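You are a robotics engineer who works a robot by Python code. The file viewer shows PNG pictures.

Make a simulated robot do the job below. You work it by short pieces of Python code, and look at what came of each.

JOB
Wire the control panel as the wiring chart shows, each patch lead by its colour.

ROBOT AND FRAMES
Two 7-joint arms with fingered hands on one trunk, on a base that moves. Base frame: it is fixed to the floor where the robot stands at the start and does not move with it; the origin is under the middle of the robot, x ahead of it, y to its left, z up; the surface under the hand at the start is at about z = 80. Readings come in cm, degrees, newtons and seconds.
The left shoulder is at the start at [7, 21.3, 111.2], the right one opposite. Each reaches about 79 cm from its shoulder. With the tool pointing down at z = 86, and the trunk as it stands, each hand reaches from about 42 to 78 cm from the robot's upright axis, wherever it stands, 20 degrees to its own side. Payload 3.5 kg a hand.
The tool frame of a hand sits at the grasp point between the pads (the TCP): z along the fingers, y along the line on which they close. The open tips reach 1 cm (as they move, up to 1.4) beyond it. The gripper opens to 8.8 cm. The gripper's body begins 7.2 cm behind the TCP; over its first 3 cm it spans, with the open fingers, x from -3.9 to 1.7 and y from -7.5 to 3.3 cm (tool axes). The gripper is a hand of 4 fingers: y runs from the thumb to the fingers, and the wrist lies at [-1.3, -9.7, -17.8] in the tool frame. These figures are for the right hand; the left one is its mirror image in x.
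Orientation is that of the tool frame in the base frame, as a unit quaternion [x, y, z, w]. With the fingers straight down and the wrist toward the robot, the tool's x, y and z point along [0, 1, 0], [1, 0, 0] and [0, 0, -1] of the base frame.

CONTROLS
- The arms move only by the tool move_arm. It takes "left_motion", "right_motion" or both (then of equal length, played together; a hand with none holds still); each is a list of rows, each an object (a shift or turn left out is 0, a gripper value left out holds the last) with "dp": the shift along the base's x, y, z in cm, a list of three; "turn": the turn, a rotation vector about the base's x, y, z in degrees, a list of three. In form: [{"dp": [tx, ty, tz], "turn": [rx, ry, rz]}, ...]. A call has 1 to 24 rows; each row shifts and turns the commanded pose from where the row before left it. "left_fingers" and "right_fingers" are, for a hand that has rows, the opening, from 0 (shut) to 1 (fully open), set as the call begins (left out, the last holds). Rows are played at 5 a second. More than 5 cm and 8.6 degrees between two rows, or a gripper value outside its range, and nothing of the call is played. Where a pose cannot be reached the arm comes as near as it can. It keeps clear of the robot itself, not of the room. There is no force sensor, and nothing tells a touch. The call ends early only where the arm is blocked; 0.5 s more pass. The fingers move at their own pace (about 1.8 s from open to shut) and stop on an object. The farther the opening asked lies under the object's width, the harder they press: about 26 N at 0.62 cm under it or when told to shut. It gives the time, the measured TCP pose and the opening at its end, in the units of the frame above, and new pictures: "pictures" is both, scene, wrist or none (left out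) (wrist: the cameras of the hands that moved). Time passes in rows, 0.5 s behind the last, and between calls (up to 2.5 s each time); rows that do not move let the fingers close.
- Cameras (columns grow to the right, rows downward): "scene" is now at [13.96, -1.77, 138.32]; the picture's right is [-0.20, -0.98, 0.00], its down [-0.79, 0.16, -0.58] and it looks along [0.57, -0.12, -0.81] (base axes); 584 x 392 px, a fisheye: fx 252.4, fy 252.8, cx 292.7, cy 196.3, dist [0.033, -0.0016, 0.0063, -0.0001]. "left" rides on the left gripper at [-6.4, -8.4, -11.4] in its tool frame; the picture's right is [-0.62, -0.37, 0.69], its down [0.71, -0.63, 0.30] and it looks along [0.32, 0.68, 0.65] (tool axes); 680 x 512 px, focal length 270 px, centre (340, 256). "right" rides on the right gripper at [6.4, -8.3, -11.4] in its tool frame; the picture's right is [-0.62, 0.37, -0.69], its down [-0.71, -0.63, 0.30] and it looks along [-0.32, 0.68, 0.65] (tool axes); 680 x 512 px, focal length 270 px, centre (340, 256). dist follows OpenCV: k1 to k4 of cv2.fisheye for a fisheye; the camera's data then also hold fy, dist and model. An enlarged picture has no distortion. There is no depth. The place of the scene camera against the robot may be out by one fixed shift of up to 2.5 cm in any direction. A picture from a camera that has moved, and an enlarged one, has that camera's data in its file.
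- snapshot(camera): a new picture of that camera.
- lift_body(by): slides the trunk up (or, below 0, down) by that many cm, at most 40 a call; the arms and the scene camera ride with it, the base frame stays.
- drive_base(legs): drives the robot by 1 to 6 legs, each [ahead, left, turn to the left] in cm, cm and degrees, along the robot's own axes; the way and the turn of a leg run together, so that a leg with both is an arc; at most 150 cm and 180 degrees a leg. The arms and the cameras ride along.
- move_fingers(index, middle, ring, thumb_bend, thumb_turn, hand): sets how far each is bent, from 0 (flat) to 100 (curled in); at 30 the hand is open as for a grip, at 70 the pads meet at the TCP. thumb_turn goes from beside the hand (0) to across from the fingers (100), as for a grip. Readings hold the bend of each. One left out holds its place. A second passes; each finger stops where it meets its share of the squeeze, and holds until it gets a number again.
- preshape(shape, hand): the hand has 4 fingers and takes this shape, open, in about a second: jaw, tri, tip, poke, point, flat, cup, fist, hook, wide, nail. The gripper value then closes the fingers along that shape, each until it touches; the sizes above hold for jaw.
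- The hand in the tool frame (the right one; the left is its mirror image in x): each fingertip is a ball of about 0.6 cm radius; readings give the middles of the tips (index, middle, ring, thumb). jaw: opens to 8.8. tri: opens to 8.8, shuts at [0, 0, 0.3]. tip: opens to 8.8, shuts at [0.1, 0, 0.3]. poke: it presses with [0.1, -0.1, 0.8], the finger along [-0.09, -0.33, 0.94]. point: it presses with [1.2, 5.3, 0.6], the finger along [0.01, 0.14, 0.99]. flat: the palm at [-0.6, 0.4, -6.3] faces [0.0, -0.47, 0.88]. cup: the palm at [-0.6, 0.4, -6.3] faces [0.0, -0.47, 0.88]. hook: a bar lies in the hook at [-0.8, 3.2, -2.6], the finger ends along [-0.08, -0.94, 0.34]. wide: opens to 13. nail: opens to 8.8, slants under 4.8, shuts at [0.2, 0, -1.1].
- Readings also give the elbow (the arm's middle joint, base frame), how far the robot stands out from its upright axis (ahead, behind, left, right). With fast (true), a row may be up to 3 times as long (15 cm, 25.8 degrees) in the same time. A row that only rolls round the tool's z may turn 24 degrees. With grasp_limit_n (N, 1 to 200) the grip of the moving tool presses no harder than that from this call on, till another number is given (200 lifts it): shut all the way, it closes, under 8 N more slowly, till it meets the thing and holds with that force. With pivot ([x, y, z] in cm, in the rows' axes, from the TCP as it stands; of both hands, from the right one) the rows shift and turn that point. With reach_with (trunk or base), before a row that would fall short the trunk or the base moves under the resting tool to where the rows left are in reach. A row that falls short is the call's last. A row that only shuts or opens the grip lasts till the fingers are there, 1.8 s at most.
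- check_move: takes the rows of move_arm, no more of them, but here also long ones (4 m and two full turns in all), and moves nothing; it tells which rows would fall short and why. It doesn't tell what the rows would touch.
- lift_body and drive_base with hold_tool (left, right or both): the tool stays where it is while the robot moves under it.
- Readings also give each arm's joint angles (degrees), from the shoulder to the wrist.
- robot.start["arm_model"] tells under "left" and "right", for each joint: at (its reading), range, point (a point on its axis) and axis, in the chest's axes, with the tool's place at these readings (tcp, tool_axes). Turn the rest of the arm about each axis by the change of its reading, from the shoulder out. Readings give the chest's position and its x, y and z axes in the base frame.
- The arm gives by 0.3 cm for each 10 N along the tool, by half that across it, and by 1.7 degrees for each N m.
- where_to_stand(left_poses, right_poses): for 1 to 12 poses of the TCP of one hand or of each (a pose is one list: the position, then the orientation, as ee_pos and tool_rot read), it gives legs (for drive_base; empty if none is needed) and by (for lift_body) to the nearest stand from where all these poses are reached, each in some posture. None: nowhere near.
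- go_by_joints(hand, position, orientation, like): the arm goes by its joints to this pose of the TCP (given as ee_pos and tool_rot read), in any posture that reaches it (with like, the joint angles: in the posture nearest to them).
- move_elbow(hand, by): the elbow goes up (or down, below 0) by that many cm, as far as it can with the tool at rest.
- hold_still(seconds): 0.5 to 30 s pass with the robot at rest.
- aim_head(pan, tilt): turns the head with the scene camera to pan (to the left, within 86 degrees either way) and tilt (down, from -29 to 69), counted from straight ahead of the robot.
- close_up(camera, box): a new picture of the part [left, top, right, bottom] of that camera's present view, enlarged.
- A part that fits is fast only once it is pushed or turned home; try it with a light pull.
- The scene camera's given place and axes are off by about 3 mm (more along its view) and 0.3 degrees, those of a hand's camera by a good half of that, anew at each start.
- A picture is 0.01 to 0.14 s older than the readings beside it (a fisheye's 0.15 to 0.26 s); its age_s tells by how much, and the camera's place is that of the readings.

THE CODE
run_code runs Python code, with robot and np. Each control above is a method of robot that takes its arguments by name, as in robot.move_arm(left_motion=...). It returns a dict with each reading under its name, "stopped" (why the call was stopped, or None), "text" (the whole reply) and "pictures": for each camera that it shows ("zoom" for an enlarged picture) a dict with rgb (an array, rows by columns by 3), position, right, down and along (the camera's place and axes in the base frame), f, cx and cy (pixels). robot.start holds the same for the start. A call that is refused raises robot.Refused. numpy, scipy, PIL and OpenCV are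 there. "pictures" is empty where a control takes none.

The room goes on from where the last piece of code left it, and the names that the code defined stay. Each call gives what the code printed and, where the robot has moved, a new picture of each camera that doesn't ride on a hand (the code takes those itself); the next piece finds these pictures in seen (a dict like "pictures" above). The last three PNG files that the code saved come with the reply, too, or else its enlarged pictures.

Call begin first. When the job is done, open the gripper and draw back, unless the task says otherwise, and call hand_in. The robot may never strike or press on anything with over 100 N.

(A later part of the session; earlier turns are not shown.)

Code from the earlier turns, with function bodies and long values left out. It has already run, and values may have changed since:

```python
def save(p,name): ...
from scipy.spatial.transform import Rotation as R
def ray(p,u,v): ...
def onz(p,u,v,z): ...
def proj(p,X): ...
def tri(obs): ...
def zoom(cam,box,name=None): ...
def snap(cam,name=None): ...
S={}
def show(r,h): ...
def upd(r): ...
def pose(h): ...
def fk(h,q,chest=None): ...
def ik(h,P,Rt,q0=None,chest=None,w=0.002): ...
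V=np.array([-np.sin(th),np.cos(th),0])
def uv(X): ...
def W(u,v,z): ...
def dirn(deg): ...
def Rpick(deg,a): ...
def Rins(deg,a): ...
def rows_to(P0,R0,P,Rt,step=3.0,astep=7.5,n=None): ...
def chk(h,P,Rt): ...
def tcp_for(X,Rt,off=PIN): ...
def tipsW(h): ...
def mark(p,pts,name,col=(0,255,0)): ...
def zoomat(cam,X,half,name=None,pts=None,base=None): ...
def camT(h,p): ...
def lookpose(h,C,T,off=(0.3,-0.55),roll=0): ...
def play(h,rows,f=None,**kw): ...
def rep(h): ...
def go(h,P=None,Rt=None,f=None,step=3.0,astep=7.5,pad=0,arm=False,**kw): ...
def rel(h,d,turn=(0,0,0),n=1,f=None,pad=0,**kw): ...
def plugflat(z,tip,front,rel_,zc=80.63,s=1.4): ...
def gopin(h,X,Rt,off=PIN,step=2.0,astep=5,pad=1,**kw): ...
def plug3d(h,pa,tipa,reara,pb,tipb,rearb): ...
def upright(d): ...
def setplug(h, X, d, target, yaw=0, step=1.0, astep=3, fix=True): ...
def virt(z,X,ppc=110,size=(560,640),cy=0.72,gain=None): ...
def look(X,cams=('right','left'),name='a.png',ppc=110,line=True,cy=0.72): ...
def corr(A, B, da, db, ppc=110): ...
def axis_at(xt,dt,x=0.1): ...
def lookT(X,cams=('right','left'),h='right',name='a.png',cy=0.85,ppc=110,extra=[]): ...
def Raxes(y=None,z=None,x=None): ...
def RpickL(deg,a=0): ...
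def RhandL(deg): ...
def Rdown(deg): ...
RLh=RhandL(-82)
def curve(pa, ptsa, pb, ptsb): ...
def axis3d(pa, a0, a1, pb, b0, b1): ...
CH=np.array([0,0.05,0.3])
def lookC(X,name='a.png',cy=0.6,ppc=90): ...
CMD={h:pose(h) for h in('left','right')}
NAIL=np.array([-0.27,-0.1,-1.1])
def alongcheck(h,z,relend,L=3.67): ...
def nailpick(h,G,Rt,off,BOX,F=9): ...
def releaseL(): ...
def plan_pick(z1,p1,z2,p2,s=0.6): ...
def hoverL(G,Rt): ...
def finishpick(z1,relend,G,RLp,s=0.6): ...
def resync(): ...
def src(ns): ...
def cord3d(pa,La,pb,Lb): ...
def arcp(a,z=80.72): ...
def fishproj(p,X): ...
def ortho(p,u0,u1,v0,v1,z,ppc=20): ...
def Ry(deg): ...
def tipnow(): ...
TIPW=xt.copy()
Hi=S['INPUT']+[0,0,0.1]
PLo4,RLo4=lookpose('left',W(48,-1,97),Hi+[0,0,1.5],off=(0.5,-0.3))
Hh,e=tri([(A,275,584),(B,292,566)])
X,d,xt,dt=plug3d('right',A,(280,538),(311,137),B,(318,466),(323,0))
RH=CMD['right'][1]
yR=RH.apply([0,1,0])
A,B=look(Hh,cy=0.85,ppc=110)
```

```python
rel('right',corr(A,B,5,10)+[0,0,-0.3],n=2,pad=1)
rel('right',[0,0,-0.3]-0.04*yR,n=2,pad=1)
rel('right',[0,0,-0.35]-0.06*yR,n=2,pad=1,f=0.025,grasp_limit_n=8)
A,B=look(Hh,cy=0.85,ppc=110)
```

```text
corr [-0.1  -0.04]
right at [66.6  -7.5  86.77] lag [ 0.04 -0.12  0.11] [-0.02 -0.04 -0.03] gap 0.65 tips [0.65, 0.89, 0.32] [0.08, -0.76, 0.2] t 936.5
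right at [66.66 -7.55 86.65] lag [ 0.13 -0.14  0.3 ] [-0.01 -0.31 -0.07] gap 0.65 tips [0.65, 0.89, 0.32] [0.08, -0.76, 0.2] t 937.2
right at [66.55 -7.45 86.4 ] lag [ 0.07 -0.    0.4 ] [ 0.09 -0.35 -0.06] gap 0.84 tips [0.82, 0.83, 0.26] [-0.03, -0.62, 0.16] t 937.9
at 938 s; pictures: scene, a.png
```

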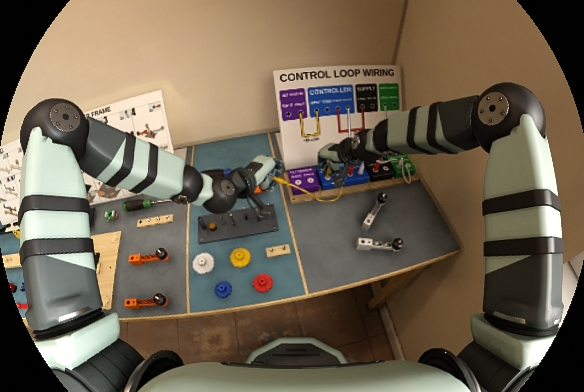

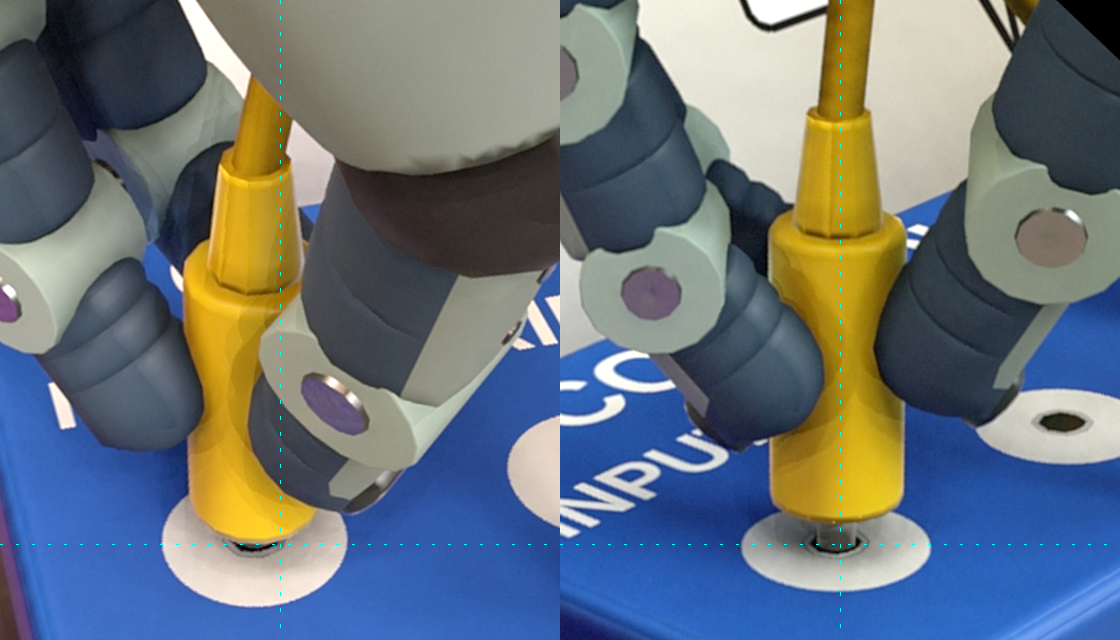

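```python
rel('right',[0,0,-0.25]-0.04*yR,n=2,pad=1)
rel('right',np.array([0,0,0.5])+0.13*yR,n=2,pad=1,grasp_limit_n=7)
rel('right',[0,0,0],n=4,f=0.125)
A,B=look(Hh,cy=0.85,ppc=110)
```

```text
right at [66.59 -7.53 86.18] lag [ 0.14 -0.06  0.43] [ 0.09 -0.35 -0.06] gap 0.82 tips [0.78, 0.77, 0.21] [0.02, -0.71, 0.07] t 938.6
right at [66.56 -7.55 86.26] lag [ 0.01 -0.16  0.  ] [-0.18 -0.1   0.07] gap 0.81 tips [0.83, 0.78, 0.34] [0.06, -0.68, 0.04] t 939.5
right at [66.53 -7.53 86.11] lag [-0.02 -0.14 -0.15] [-0.12 -0.   -0.09] gap 1.09 tips [0.81, 1.25, 0.28] [0.03, -1.19, 0.28] t 940.8
at 941 s; pictures: scene, a.png
```

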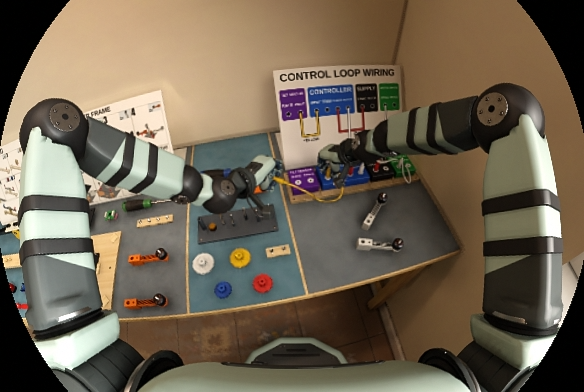

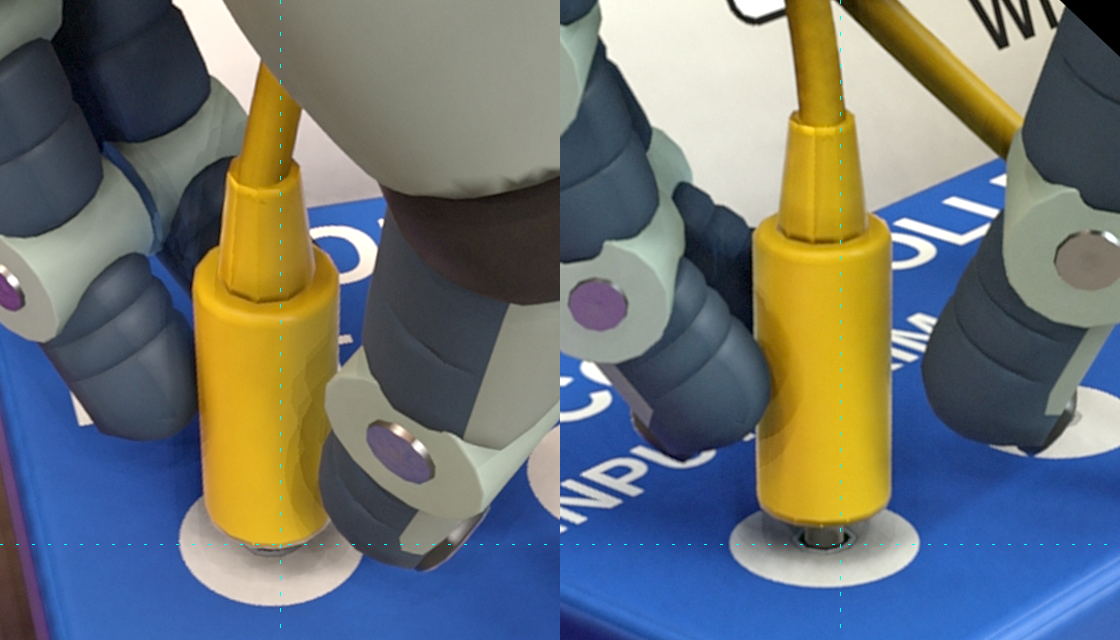

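```python
RH=Rdown(38);xR=RH.apply([1,0,0]);yR=RH.apply([0,1,0])
Pc=CMD['right'][0]+CMD['right'][1].apply(CH)
gopin('right',Pc+[0,0,1.87]+0.1*yR,RH,off=CH,step=0.4,astep=2,pad=1)
A,B=look(Hh,cy=0.85,ppc=110,name='b.png')
rel('right',[0,0,0],n=7,f=0.028,grasp_limit_n=4)
A,B=look(Hh,cy=0.85,ppc=110)
```

```text
right at [66.54 -7.48 88.03] lag [-0.12 -0.13 -0.1 ] [-0.1   0.05 -0.05] gap 1.05 tips [0.77, 1.1, 0.29] [0.03, -1.19, 0.28] t 942.5
   q [123.  10.  22.  86.   1. -10. -41.] elbow uv [ 32.67 -31.82 124.69]
right at [66.53 -7.47 88.03] lag [-0.13 -0.12 -0.1 ] [-0.05 -0.1  -0.05] gap 0.38 tips [0.7, 0.7, 0.28] [0.01, -0.56, 0.19] t 944.6
at 945 s; pictures: scene, b.png, a.png
```

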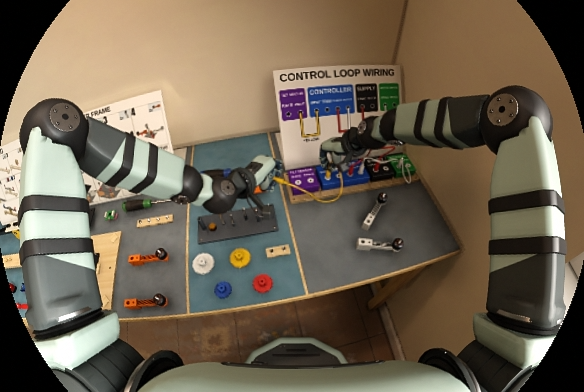

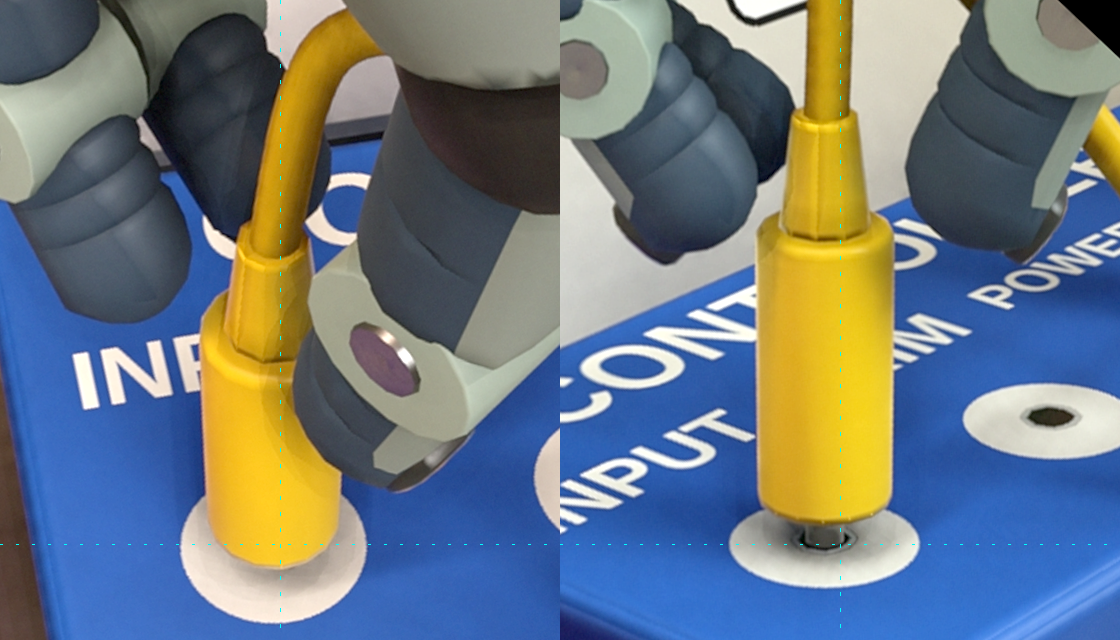

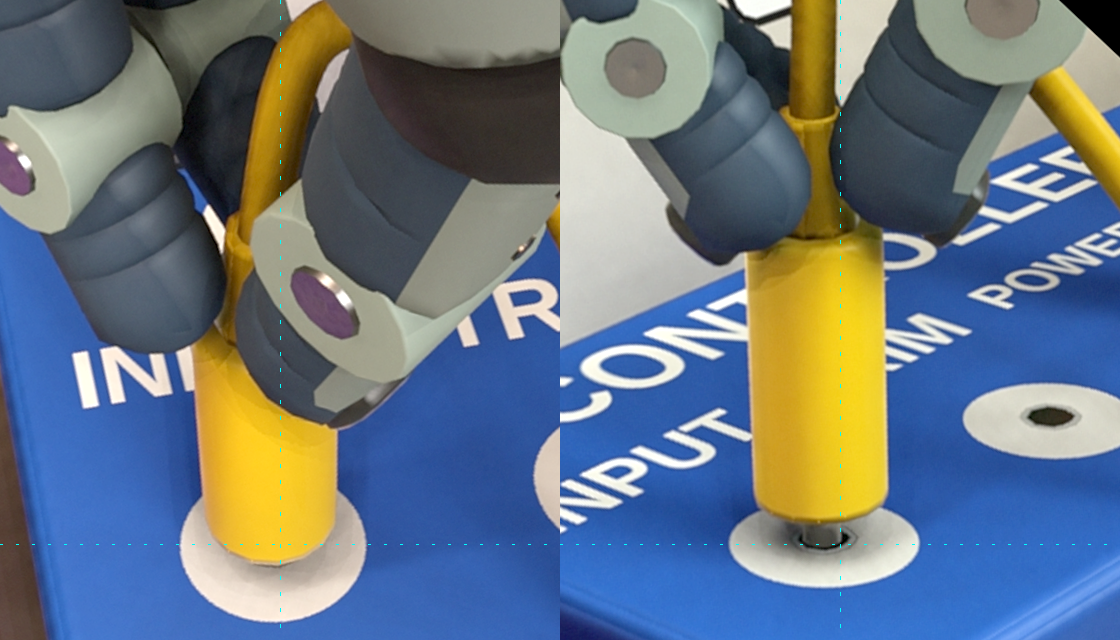

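```python
rel('right',corr(A,B,12,12)+np.array([0,0,-0.4])-0.04*yR,n=2,pad=1)
rel('right',np.array([0,0,-0.4])-0.14*yR,n=2,pad=1,f=0.028,grasp_limit_n=7)
A,B=look(Hh,cy=0.85,ppc=110)
```

```text
corr [-0.04 -0.11]
right at [66.61 -7.56 87.76] lag [ 0.01 -0.07  0.03] [ 0.   -0.26  0.05] gap 0.28 tips [0.7, 0.7, 0.28] [-0.02, -0.43, 0.24] t 946.9
right at [66.46 -7.56 87.82] lag [-0.03  0.01  0.49] [ 0.01 -0.51 -0.21] gap 0.26 tips [0.71, 0.62, 0.31] [0.02, -0.63, 0.23] t 948.0
at 948 s; pictures: scene, a.png
```

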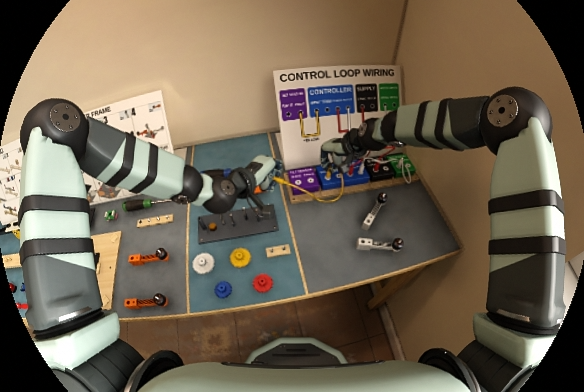

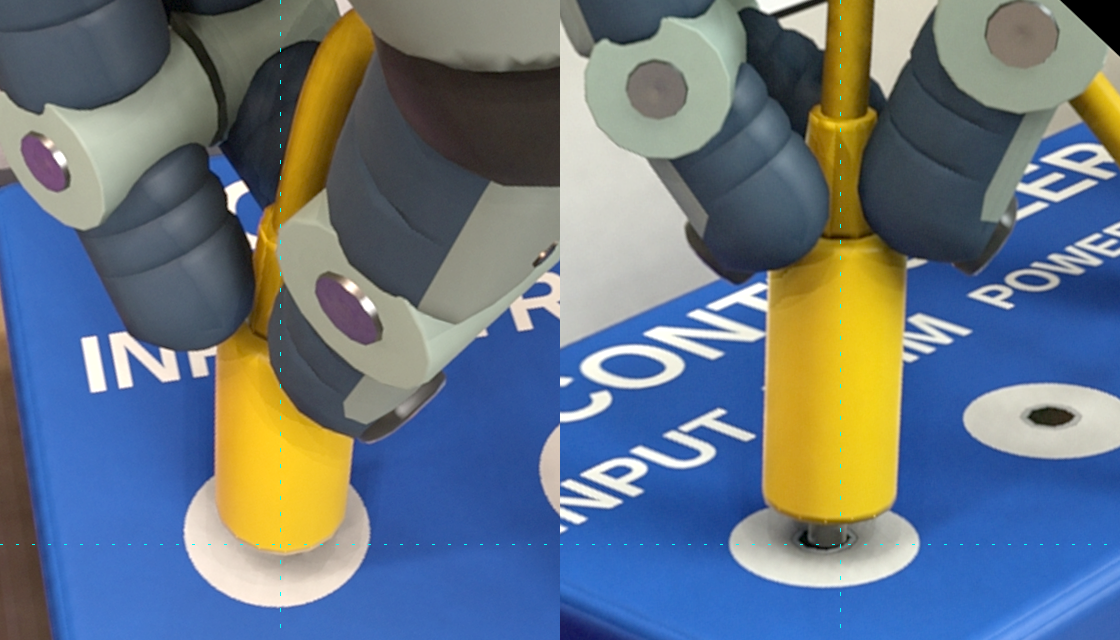

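```python
rel('right',corr(A,B,-7,-6)+np.array([0,0,-0.45]),n=2,pad=1)
A,B=look(Hh,cy=0.85,ppc=110)
```

```text
corr [0.01 0.06]
right at [66.49 -7.48 87.35] lag [-0.    0.03  0.47] [ 0.06 -0.41 -0.21] gap 0.27 tips [0.71, 0.62, 0.31] [0.11, -0.61, 0.21] t 949.1
at 949 s; pictures: scene, a.png
```

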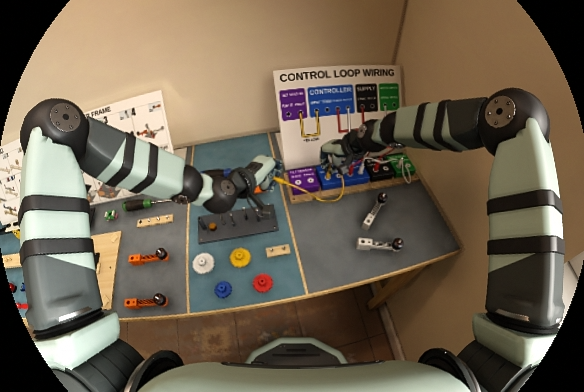

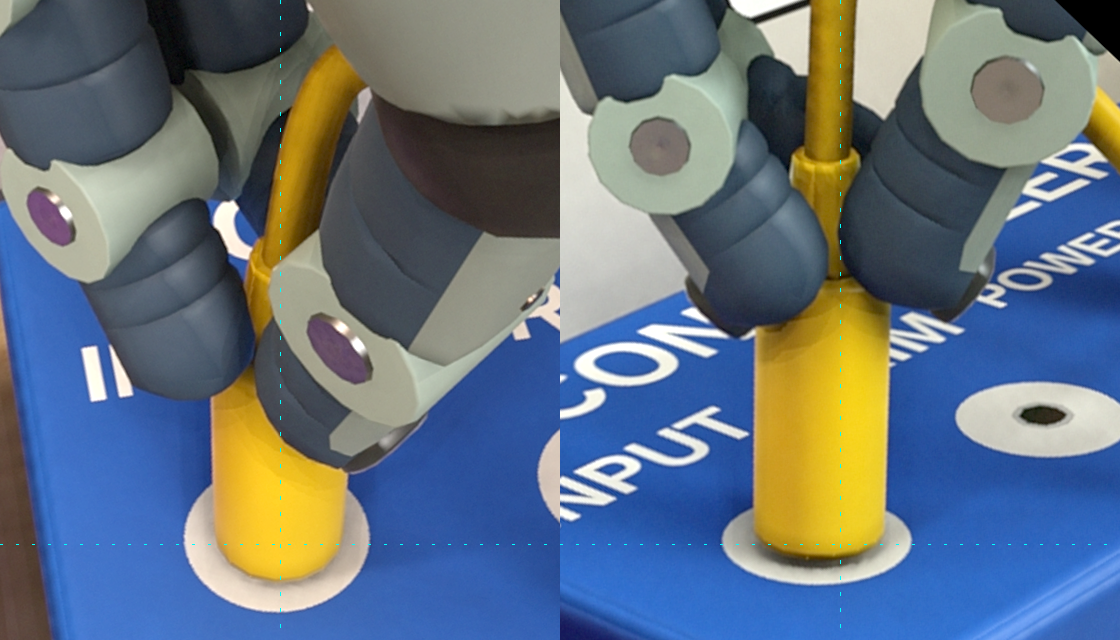

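```python
rel('right',np.array([0,0,-0.4])-0.03*yR,n=2,pad=1)
A,B=look(Hh,cy=0.85,ppc=110)
```

```text
right at [66.51 -7.47 87.1 ] lag [0.04 0.06 0.62] [ 0.16 -0.72 -0.1 ] gap 0.22 tips [0.66, 0.76, 0.34] [0.08, -0.5, 0.2] t 950.2
at 950 s; pictures: scene, a.png
```

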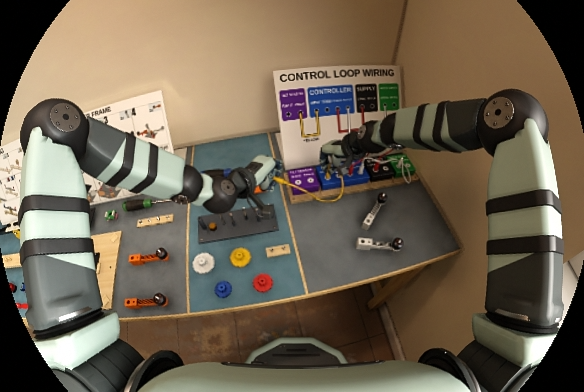

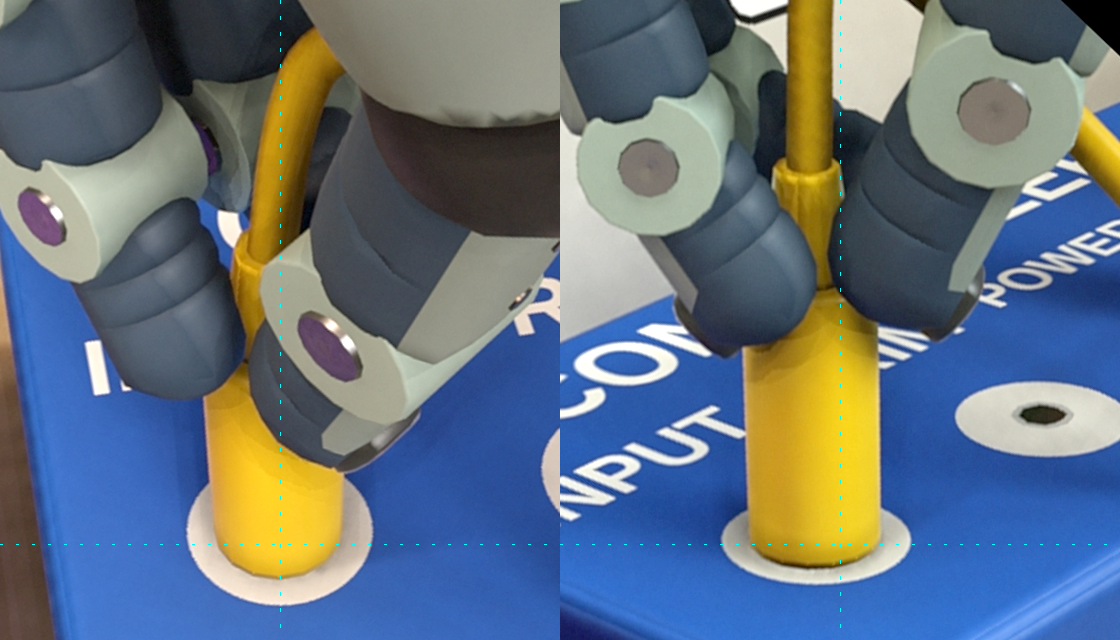

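```python
rel('right',corr(A,B,10,8)+[0,0,-0.15],n=1,pad=1)
rel('right',np.array([0,0,0.85])+0.2*yR,n=3,pad=1,f=0.028,grasp_limit_n=4)
rel('right',[0,0,0.35],n=2,pad=1)
A,B=look(Hh,cy=0.85,ppc=110,name='b.png')
rel('right',[0,0,0],n=5,f=0.25,grasp_limit_n=10)
rel('right',[0,0,5],n=6,pad=1)
z2=zoomat('left',W(62,-21,88),110,'a.png')
```

```text
corr [-0.   -0.09]
right at [66.54 -7.51 87.11] lag [0.07 0.11 0.78] [ 0.26 -0.51  0.05] gap 0.1 tips [0.66, 0.76, 0.34] [0.03, -0.47, 0.23] t 950.9
right at [66.65 -7.56 87.17] lag [ 0.02 -0.06 -0.01] [-0.05 -0.1  -0.05] gap 0.19 tips [0.66, 0.76, 0.34] [-0.04, -0.71, 0.27] t 951.8
right at [66.62 -7.62 87.45] lag [-0.01 -0.12 -0.08] [-0.1  -0.21 -0.21] gap 0.24 tips [0.88, 0.72, 0.38] [-0.04, -0.71, 0.27] t 952.9
right at [66.48 -7.56 87.27] lag [-0.15 -0.06 -0.26] [-0.1  -0.21 -0.21] gap 2.27 tips [0.79, 1.67, 0.27] [0.05, -1.84, 0.17] t 954.4
right at [66.51 -7.66 92.38] lag [-0.12 -0.16 -0.15] [-0.1   0.05 -0.05] gap 2.27 tips [0.79, 1.67, 0.27] [0.05, -1.84, 0.17] t 956.3
at 956 s; pictures: scene, b.png, a.png
```

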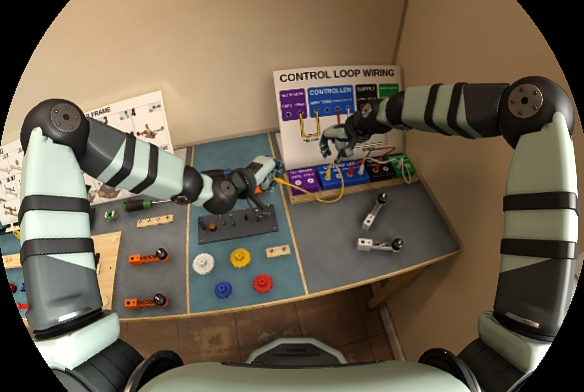

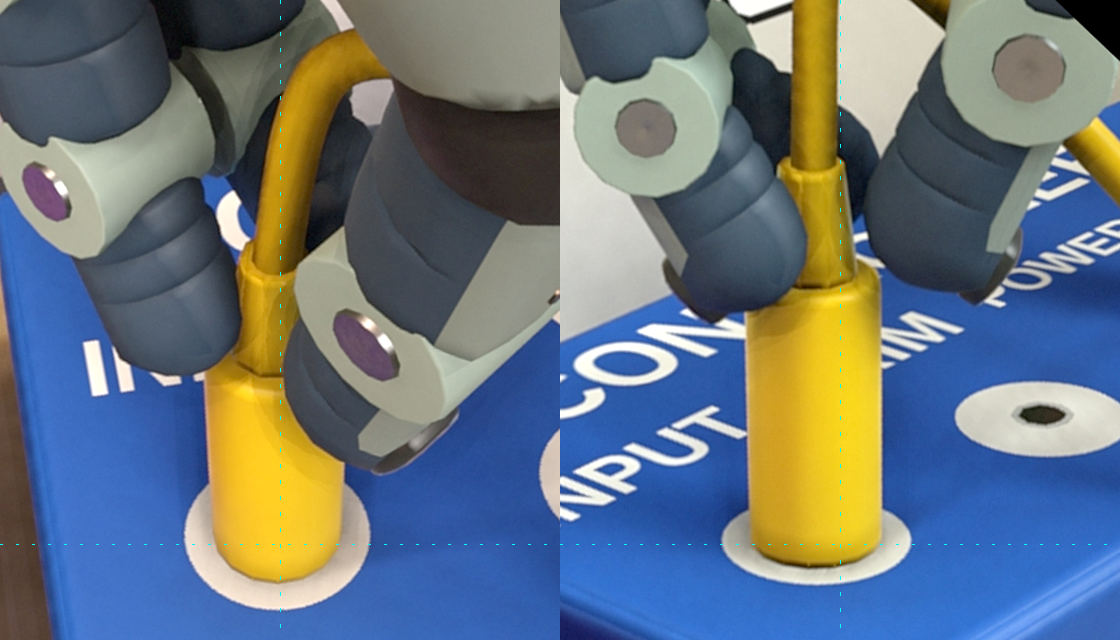

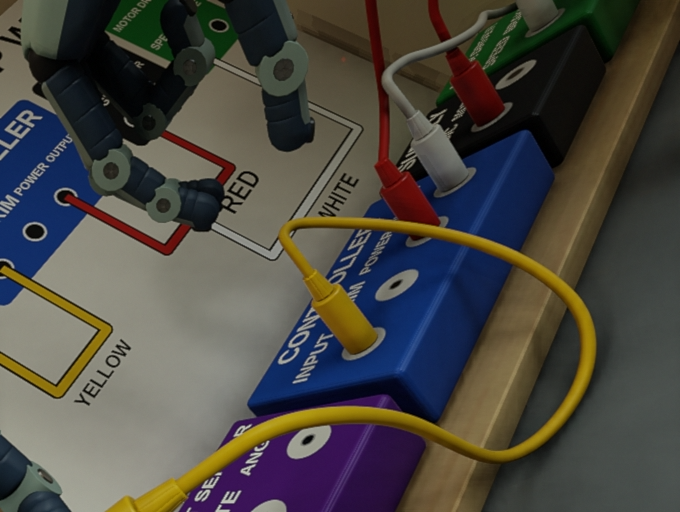

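```python
rel('right',[0,0,5],n=3)
go('right',W(54,-29,104.5),Rdown(40),step=2.5,pad=0,arm=True,f=0.3)
HO3=W(54,-16.5,93.5)
gopin('left',W(56,-9,94),R.from_rotvec((RLh*RLo4.inv()).as_rotvec()*0.6)*RLo4,off=NAIL,step=1.2,astep=4,pad=0)
gopin('left',HO3,RLh,off=NAIL,step=1.2,astep=4,pad=2)
A,B=look(HO3+[0,0,.3],cy=0.8,line=False,ppc=90)
z3=zoomat('scene',W(57,-20,90),55,'b.png')
```

```text
right at [66.63 -7.63 97.3 ] lag [ 0.   -0.13 -0.23] [-0.1   0.05 -0.05] gap 2.27 tips [0.79, 1.67, 0.27] [0.05, -1.84, 0.17] t 957.3
right at [ 58.95 -17.07 104.35] lag [ 0.03 -0.19 -0.15] [ 0.01 -0.26 -0.31] gap 2.61 tips [0.77, 1.87, 0.22] [-0.04, -2.02, 0.15] t 959.0
   q [156.  26.  14. 104.   5. -26. -47.] elbow uv [ 19.01 -36.85 135.04]
left at [57.03  2.26 93.11] lag [ 0.07 -0.01 -0.17] [ 0.41 -0.04 -0.18] gap 0.6 tips [-0.4, 0.86, -1.0] [-0.25, -1.2, -1.21] t 962.0
   q [109.  33.  29. 118. -40.  30. -30.] elbow uv [ 44.87  28.43 117.45]
left at [56.48 -5.87 93.13] lag [-0.04 -0.13 -0.1 ] [0.28 0.08 0.2 ] gap 0.6 tips [-0.4, 0.86, -1.0] [-0.25, -1.2, -1.21] t 964.4
   q [ 86.  23.  42. 106. -57.  32. -18.] elbow uv [ 46.54  23.15 107.36]
at 965 s; pictures: scene, a.png, b.png
```

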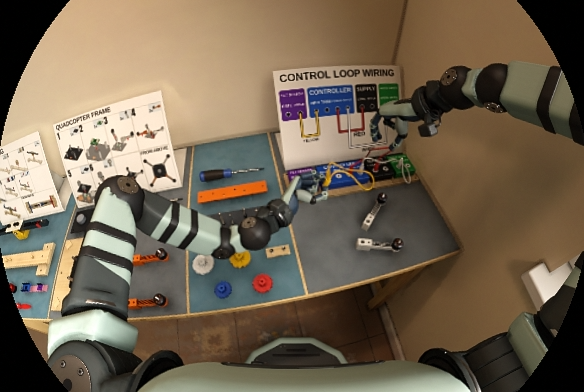

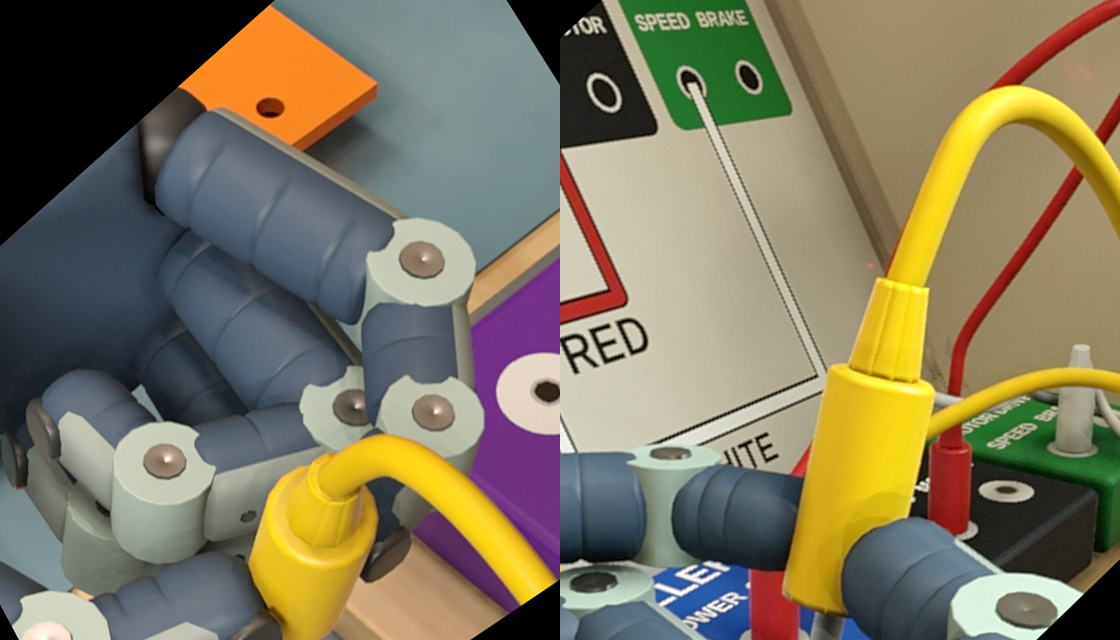

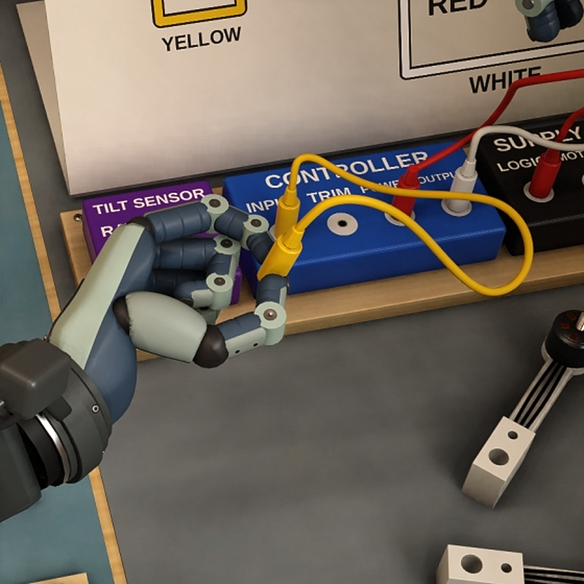

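```python
Xr,d=axis3d(A,(297,600),(340,473),B,(257,598),(342,287))
RH=upright(d).inv()*Rdown(34);Gc=Xr+d*1.72
gopin('right',Gc-d*7.5,RH,off=CH,step=2.5,pad=0,f=0.3)
gopin('right',Gc-d*2.8,RH,off=CH,step=1.2,pad=1)
A,B=lookC(Gc)
```

```text
rear [56.33 -5.8  96.06] [ 53.81 -17.62  96.06] [0.14, 0.14] dir [ 0.07  0.28 -0.96] tilt 17.0 cond 1.0
right at [ 55.84  -7.61 101.71] lag [-0.01 -0.06 -0.15] [-0.29 -0.01  0.06] gap 2.61 tips [0.77, 1.87, 0.22] [-0.04, -2.02, 0.15] t 969.2
   q [152.  30.  23. 120.   1.  -2. -35.] elbow uv [ 19.63 -38.92 132.98]
right at [56.14 -6.52 97.29] lag [-0.05 -0.3  -0.08] [-0.29 -0.01  0.06] gap 2.61 tips [0.77, 1.87, 0.22] [-0.04, -2.02, 0.15] t 970.4
   q [144.  28.  23. 120.  -2.   5. -37.] elbow uv [ 23.04 -38.48 131.22]
at 971 s; pictures: scene, a.png
```

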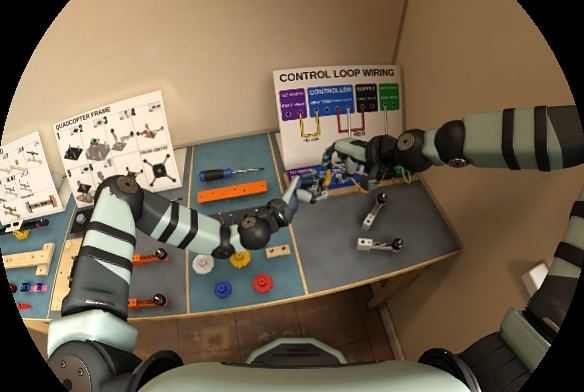

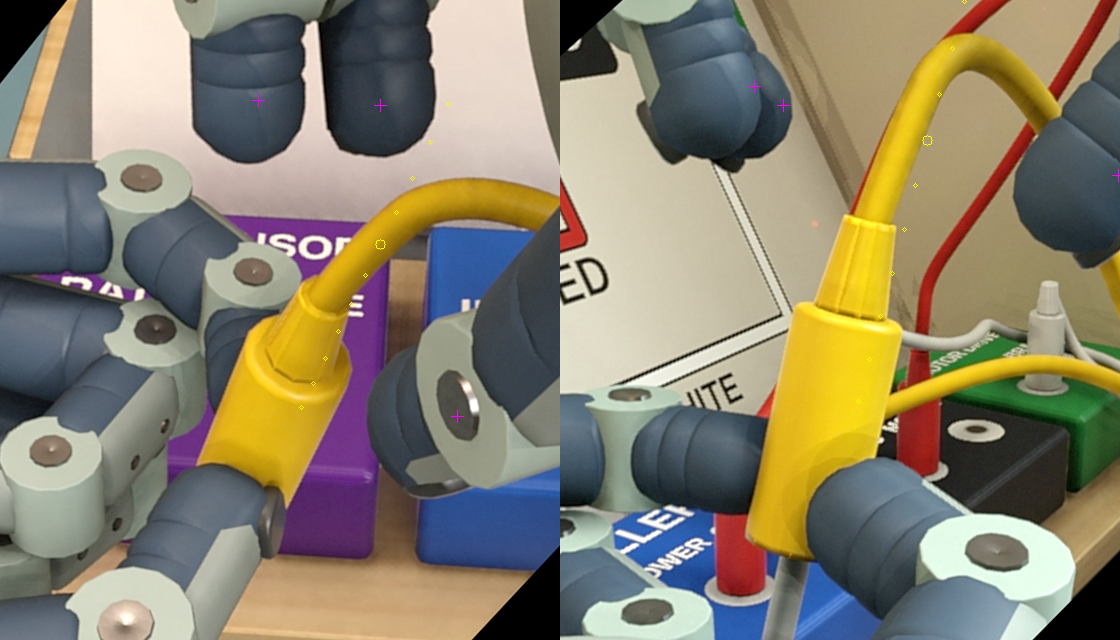

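```python
c=corr(A,B,-24,0,90);Gc=Gc+c
gopin('right',Gc-d*2.6,RH,off=CH,step=0.6,pad=0)
gopin('right',Gc-d*0.6,RH,off=CH,step=0.6,pad=1)
A,B=lookC(Gc)
```

```text
corr [-0.22  0.21]
right at [55.99 -6.17 97.1 ] lag [ 0.   -0.22 -0.07] [-0.19 -0.06  0.06] gap 2.61 tips [0.77, 1.87, 0.22] [-0.04, -2.02, 0.15] t 973.5
   q [144.  28.  24. 120.  -2.   6. -37.] elbow uv [ 23.22 -38.22 131.05]
right at [56.05 -5.52 95.07] lag [-0.08 -0.14 -0.19] [-0.19 -0.06  0.06] gap 2.61 tips [0.77, 1.87, 0.22] [-0.04, -2.02, 0.15] t 974.7
   q [140.  26.  24. 120.  -3.   9. -38.] elbow uv [ 24.82 -38.32 130.16]
at 975 s; pictures: scene, a.png
```

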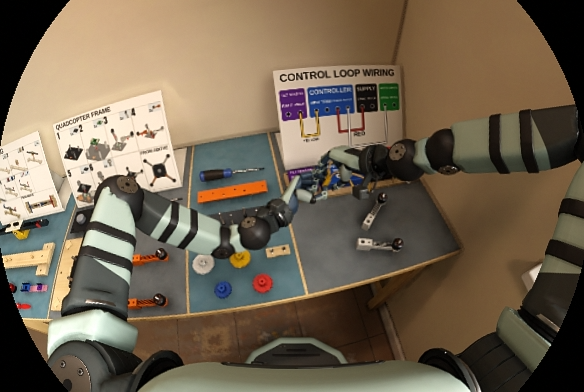

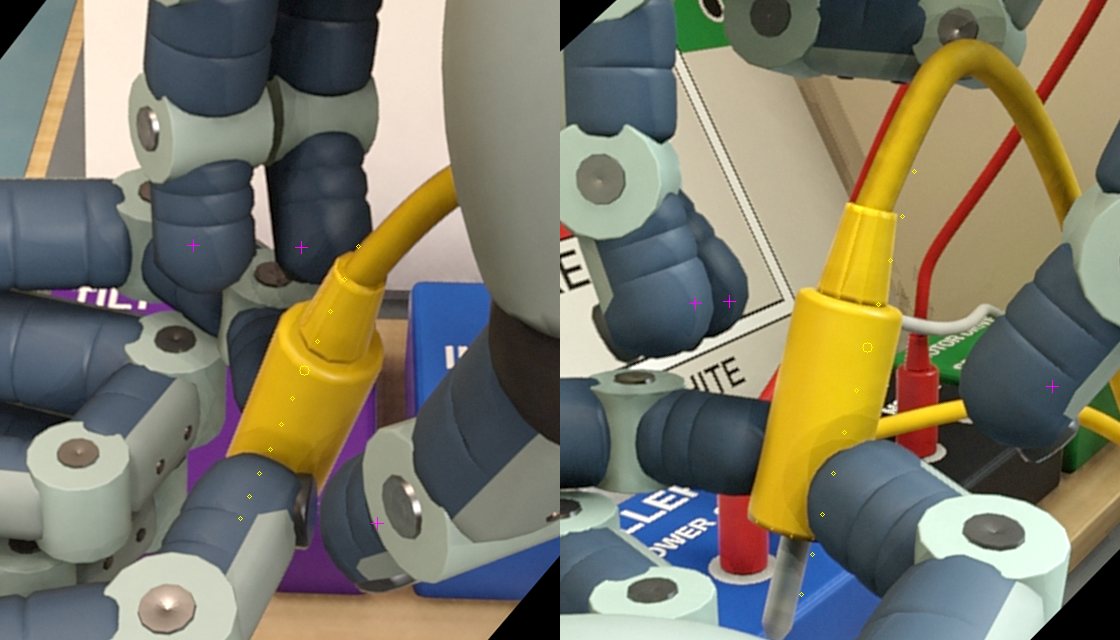

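```python
Gc=Gc-d*0.42+corr(A,B,11,3,90)
gopin('right',Gc,RH,off=CH,step=0.4,pad=1)
rel('right',[0,0,0],n=8,f=0.025,grasp_limit_n=7)
A,B=lookC(Gc)
```

```text
corr [ 0.06 -0.11]
right at [56.27 -5.63 95.02] lag [ 0.06 -0.19 -0.07] [-0.12  0.04  0.02] gap 2.61 tips [0.77, 1.87, 0.22] [-0.04, -2.02, 0.15] t 977.9
   q [140.  26.  24. 119.  -4.   9. -38.] elbow uv [ 24.65 -37.98 129.82]
right at [56.23 -5.62 95.02] lag [ 0.02 -0.18 -0.07] [-0.12  0.04  0.02] gap 0.52 tips [0.85, 0.72, 0.47] [0.04, -0.99, 0.22] t 980.7
at 981 s; pictures: scene, a.png
```

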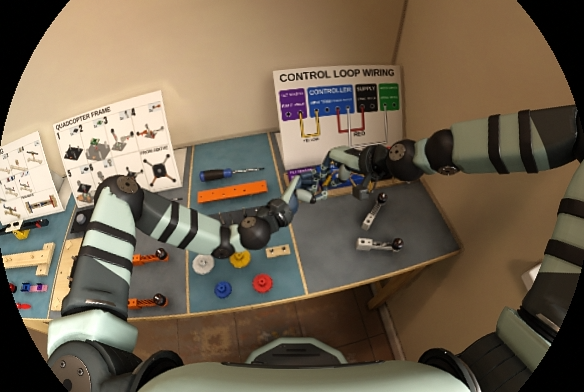

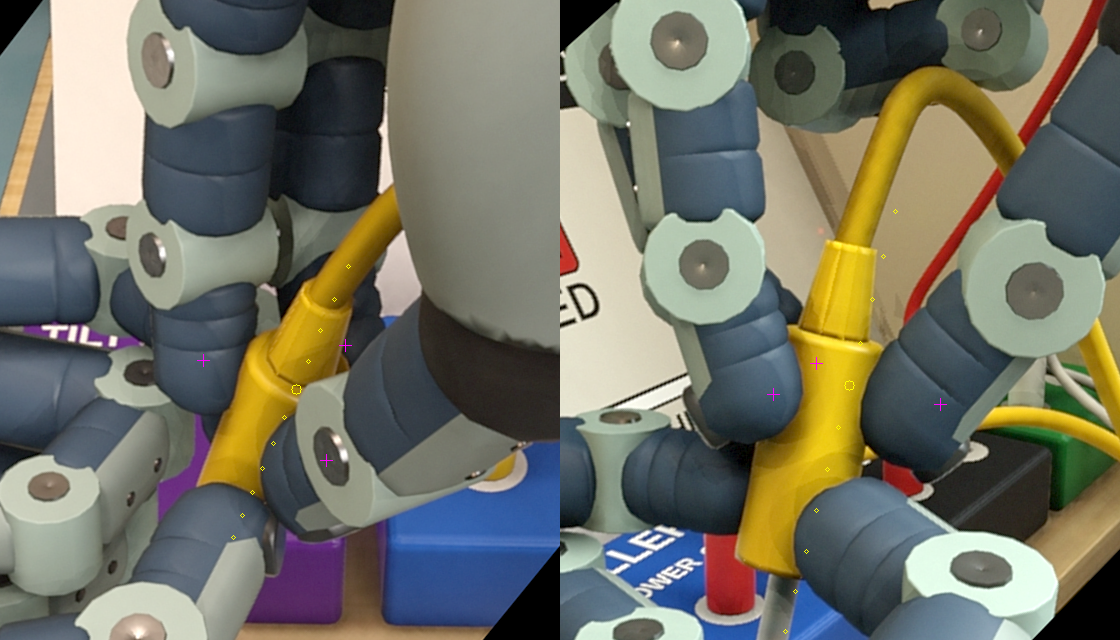

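```python
releaseL()
A,B=look(CMD['right'][0]+CMD['right'][1].apply([0,0,3.5]),cy=0.85,ppc=100,line=False)
```

```text
left at [56.41 -5.93 93.16] lag [-0.11 -0.19 -0.07] [0.28 0.08 0.2 ] gap 2.91 tips [-0.21, 2.12, -1.1] [-0.15, -2.21, -1.13] t 982.9
left at [56.26 -4.37 92.35] lag [-0.05 -0.11 -0.08] [0.28 0.08 0.2 ] gap 2.91 tips [-0.21, 2.12, -1.1] [-0.15, -2.21, -1.13] t 983.7
left at [55.7   0.61 92.33] lag [ 0.08 -0.08 -0.1 ] [0.34 0.02 0.26] gap 2.91 tips [-0.21, 2.12, -1.1] [-0.15, -2.21, -1.13] t 984.9
at 985 s; pictures: scene, a.png
```

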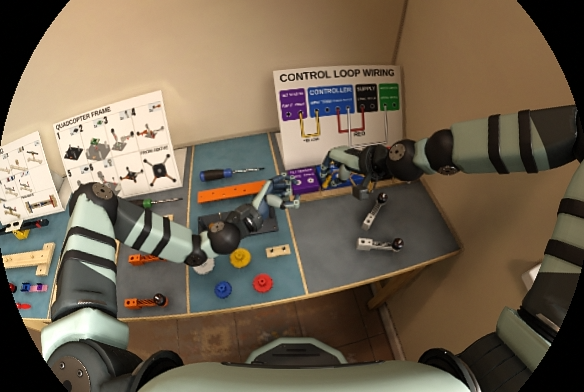

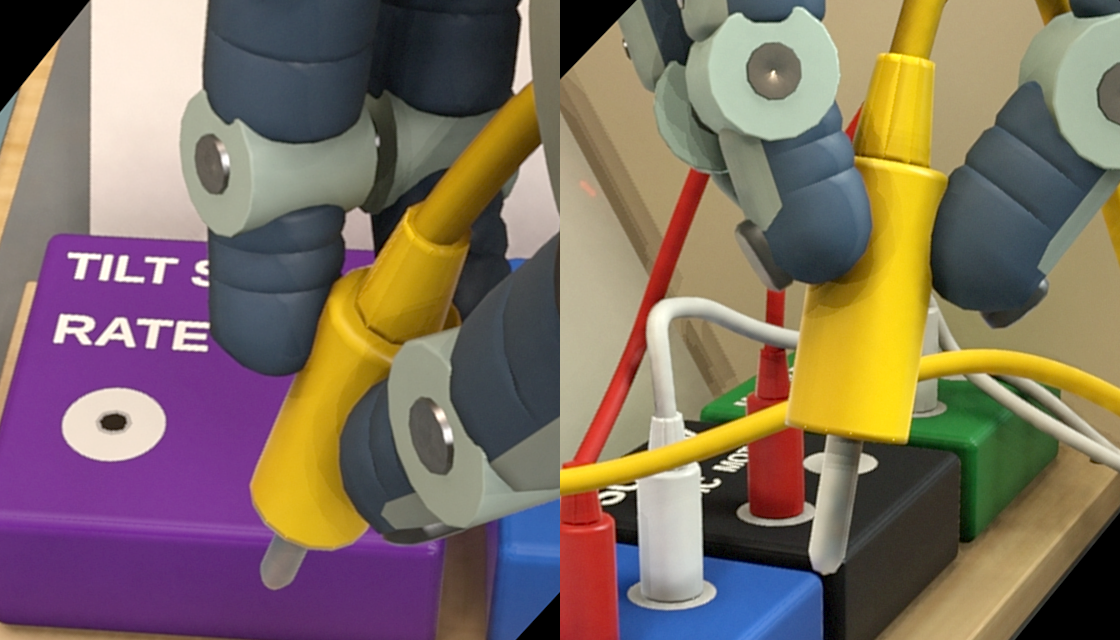

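```python
X,d,xt,dt=plug3d('right',A,(272,584),(440,224),B,(265,571),(347,60))
TIPW=xt.copy()
R0_=pose('right')[1];Rup=upright(d)*R0_
yv=Rup.apply([0,1,0]);yaw0=np.degrees(np.arctan2(yv[1],yv[0]));print(yaw0,Rup.apply([0,0,1]))
Ha=S['ANGLE']+[0,0,0.1]
PLo5,RLo5=lookpose('left',W(52,5,97.5),Ha+[0,0,1.5],off=(0.5,-0.3));print(uv(PLo5))
go('left',CMD['left'][0]+3*V+[0,0,2],step=2)
go('left',PLo5,RLo5,step=2,astep=6,pad=0,arm=True)
gopin('right',W(58,-16.5,88.5),Ry(36),off=TIPW,step=1.0,astep=3,pad=0)
gopin('right',W(63.6,-16.4,85.4),Ry(38),off=TIPW,step=0.8,pad=1)
z2=zoomat('left',W(62,-18,86),100,'b.png')
A,B=look(Ha,cy=0.88,ppc=90)
```

```text
tip [56.45 -4.38 91.36] uv [ 54.23 -16.25  91.36] [0.16, 0.16] dir [-0.    0.28 -0.96] tilt 16.2 cond 0.82 | tool tip [0.17 0.01 3.86] dir [ 0.04 -0.06  1.  ] a 87.8
34.66575940295532 [ 0.07  0.   -1.  ]
[64.27 -0.14 89.97]
left at [54.88  3.6  94.45] lag [-0.1  -0.03  0.02] [0.28 0.08 0.2 ] gap 2.91 tips [-0.21, 2.12, -1.1] [-0.15, -2.21, -1.13] t 985.7
left at [62.74 13.47 89.98] lag [-0.09 -0.03  0.01] [ 0.52  0.03 -0.57] gap 2.91 tips [-0.21, 2.12, -1.1] [-0.15, -2.21, -1.13] t 989.1
   q [126.  27.  12. 108. -28.  16. -54.] elbow uv [ 42.63  26.92 124.71]
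right at [60.04 -4.07 92.13] lag [ 0.05 -0.1  -0.23] [-0.05 -0.14  0.17] gap 0.52 tips [0.85, 0.72, 0.47] [0.04, -0.99, 0.22] t 990.7
   q [136.  10.  26. 108.   7.   4. -33.] elbow uv [ 29.31 -30.57 130.48]
right at [65.3  -2.76 89.21] lag [-0.15 -0.07 -0.05] [-0.21  0.16 -0.05] gap 0.52 tips [0.85, 0.72, 0.47] [0.04, -0.99, 0.22] t 992.9
   q [126.   6.  26.  91.   4.  -2. -37.] elbow uv [ 32.66 -29.41 126.26]
at 993 s; pictures: scene, b.png, a.png
```

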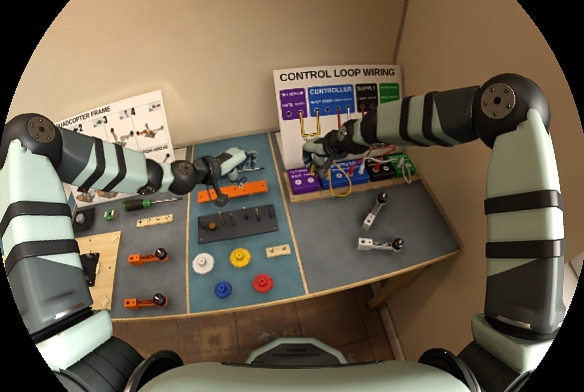

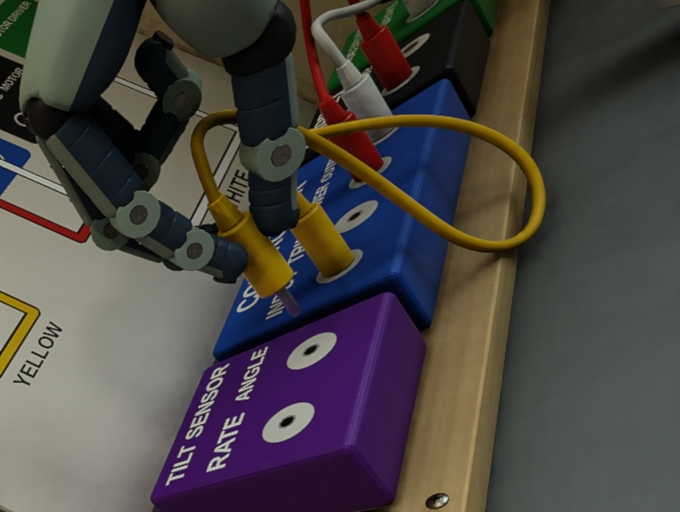

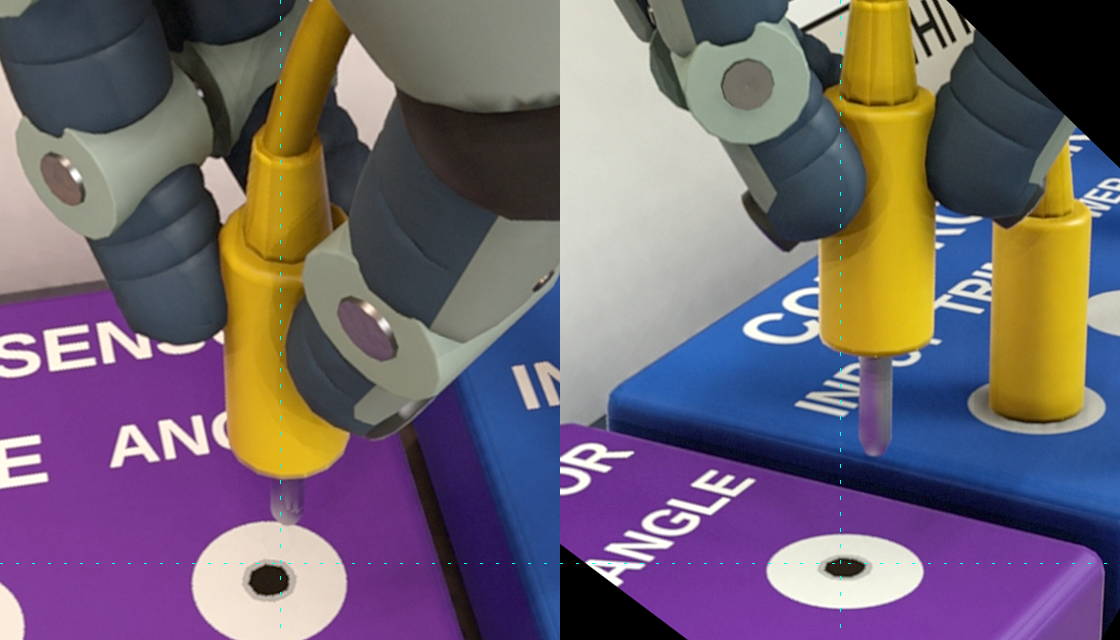

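```python
Hh,e=tri([(A,269,581),(B,285,567)]);print('hole',uv(Hh),e)
X,d,xt,dt=plug3d('right',A,(288,522),(287,142),B,(315,455),(321,2))
setplug('right',X,d,Hh+[0,0,0.35],step=0.4,astep=2)
RH=CMD['right'][1];xR=RH.apply([1,0,0]);yR=RH.apply([0,1,0])
A,B=look(Hh,cy=0.85,ppc=110)
```

```text
hole [ 63.65 -16.3   84.13] [0.05, 0.05]
tip [65.41 -2.63 85.5 ] uv [ 63.36 -16.45  85.5 ] [0.05, 0.05] dir [ 0.01 -0.01 -1.  ] tilt 0.7 cond 0.78 | tool tip [ 0.18 -0.04  3.71] dir [ 0.03 -0.05  1.  ] a 88.3
right at [65.86 -2.51 88.07] lag [ 0.12 -0.   -0.17] [ 0.11 -0.01 -0.13] gap 0.52 tips [0.85, 0.72, 0.47] [0.04, -0.99, 0.22] t 994.0
   q [124.   6.  26.  89.   3.  -2. -37.] elbow uv [ 33.33 -29.54 125.07]
at 994 s; pictures: scene, a.png
```

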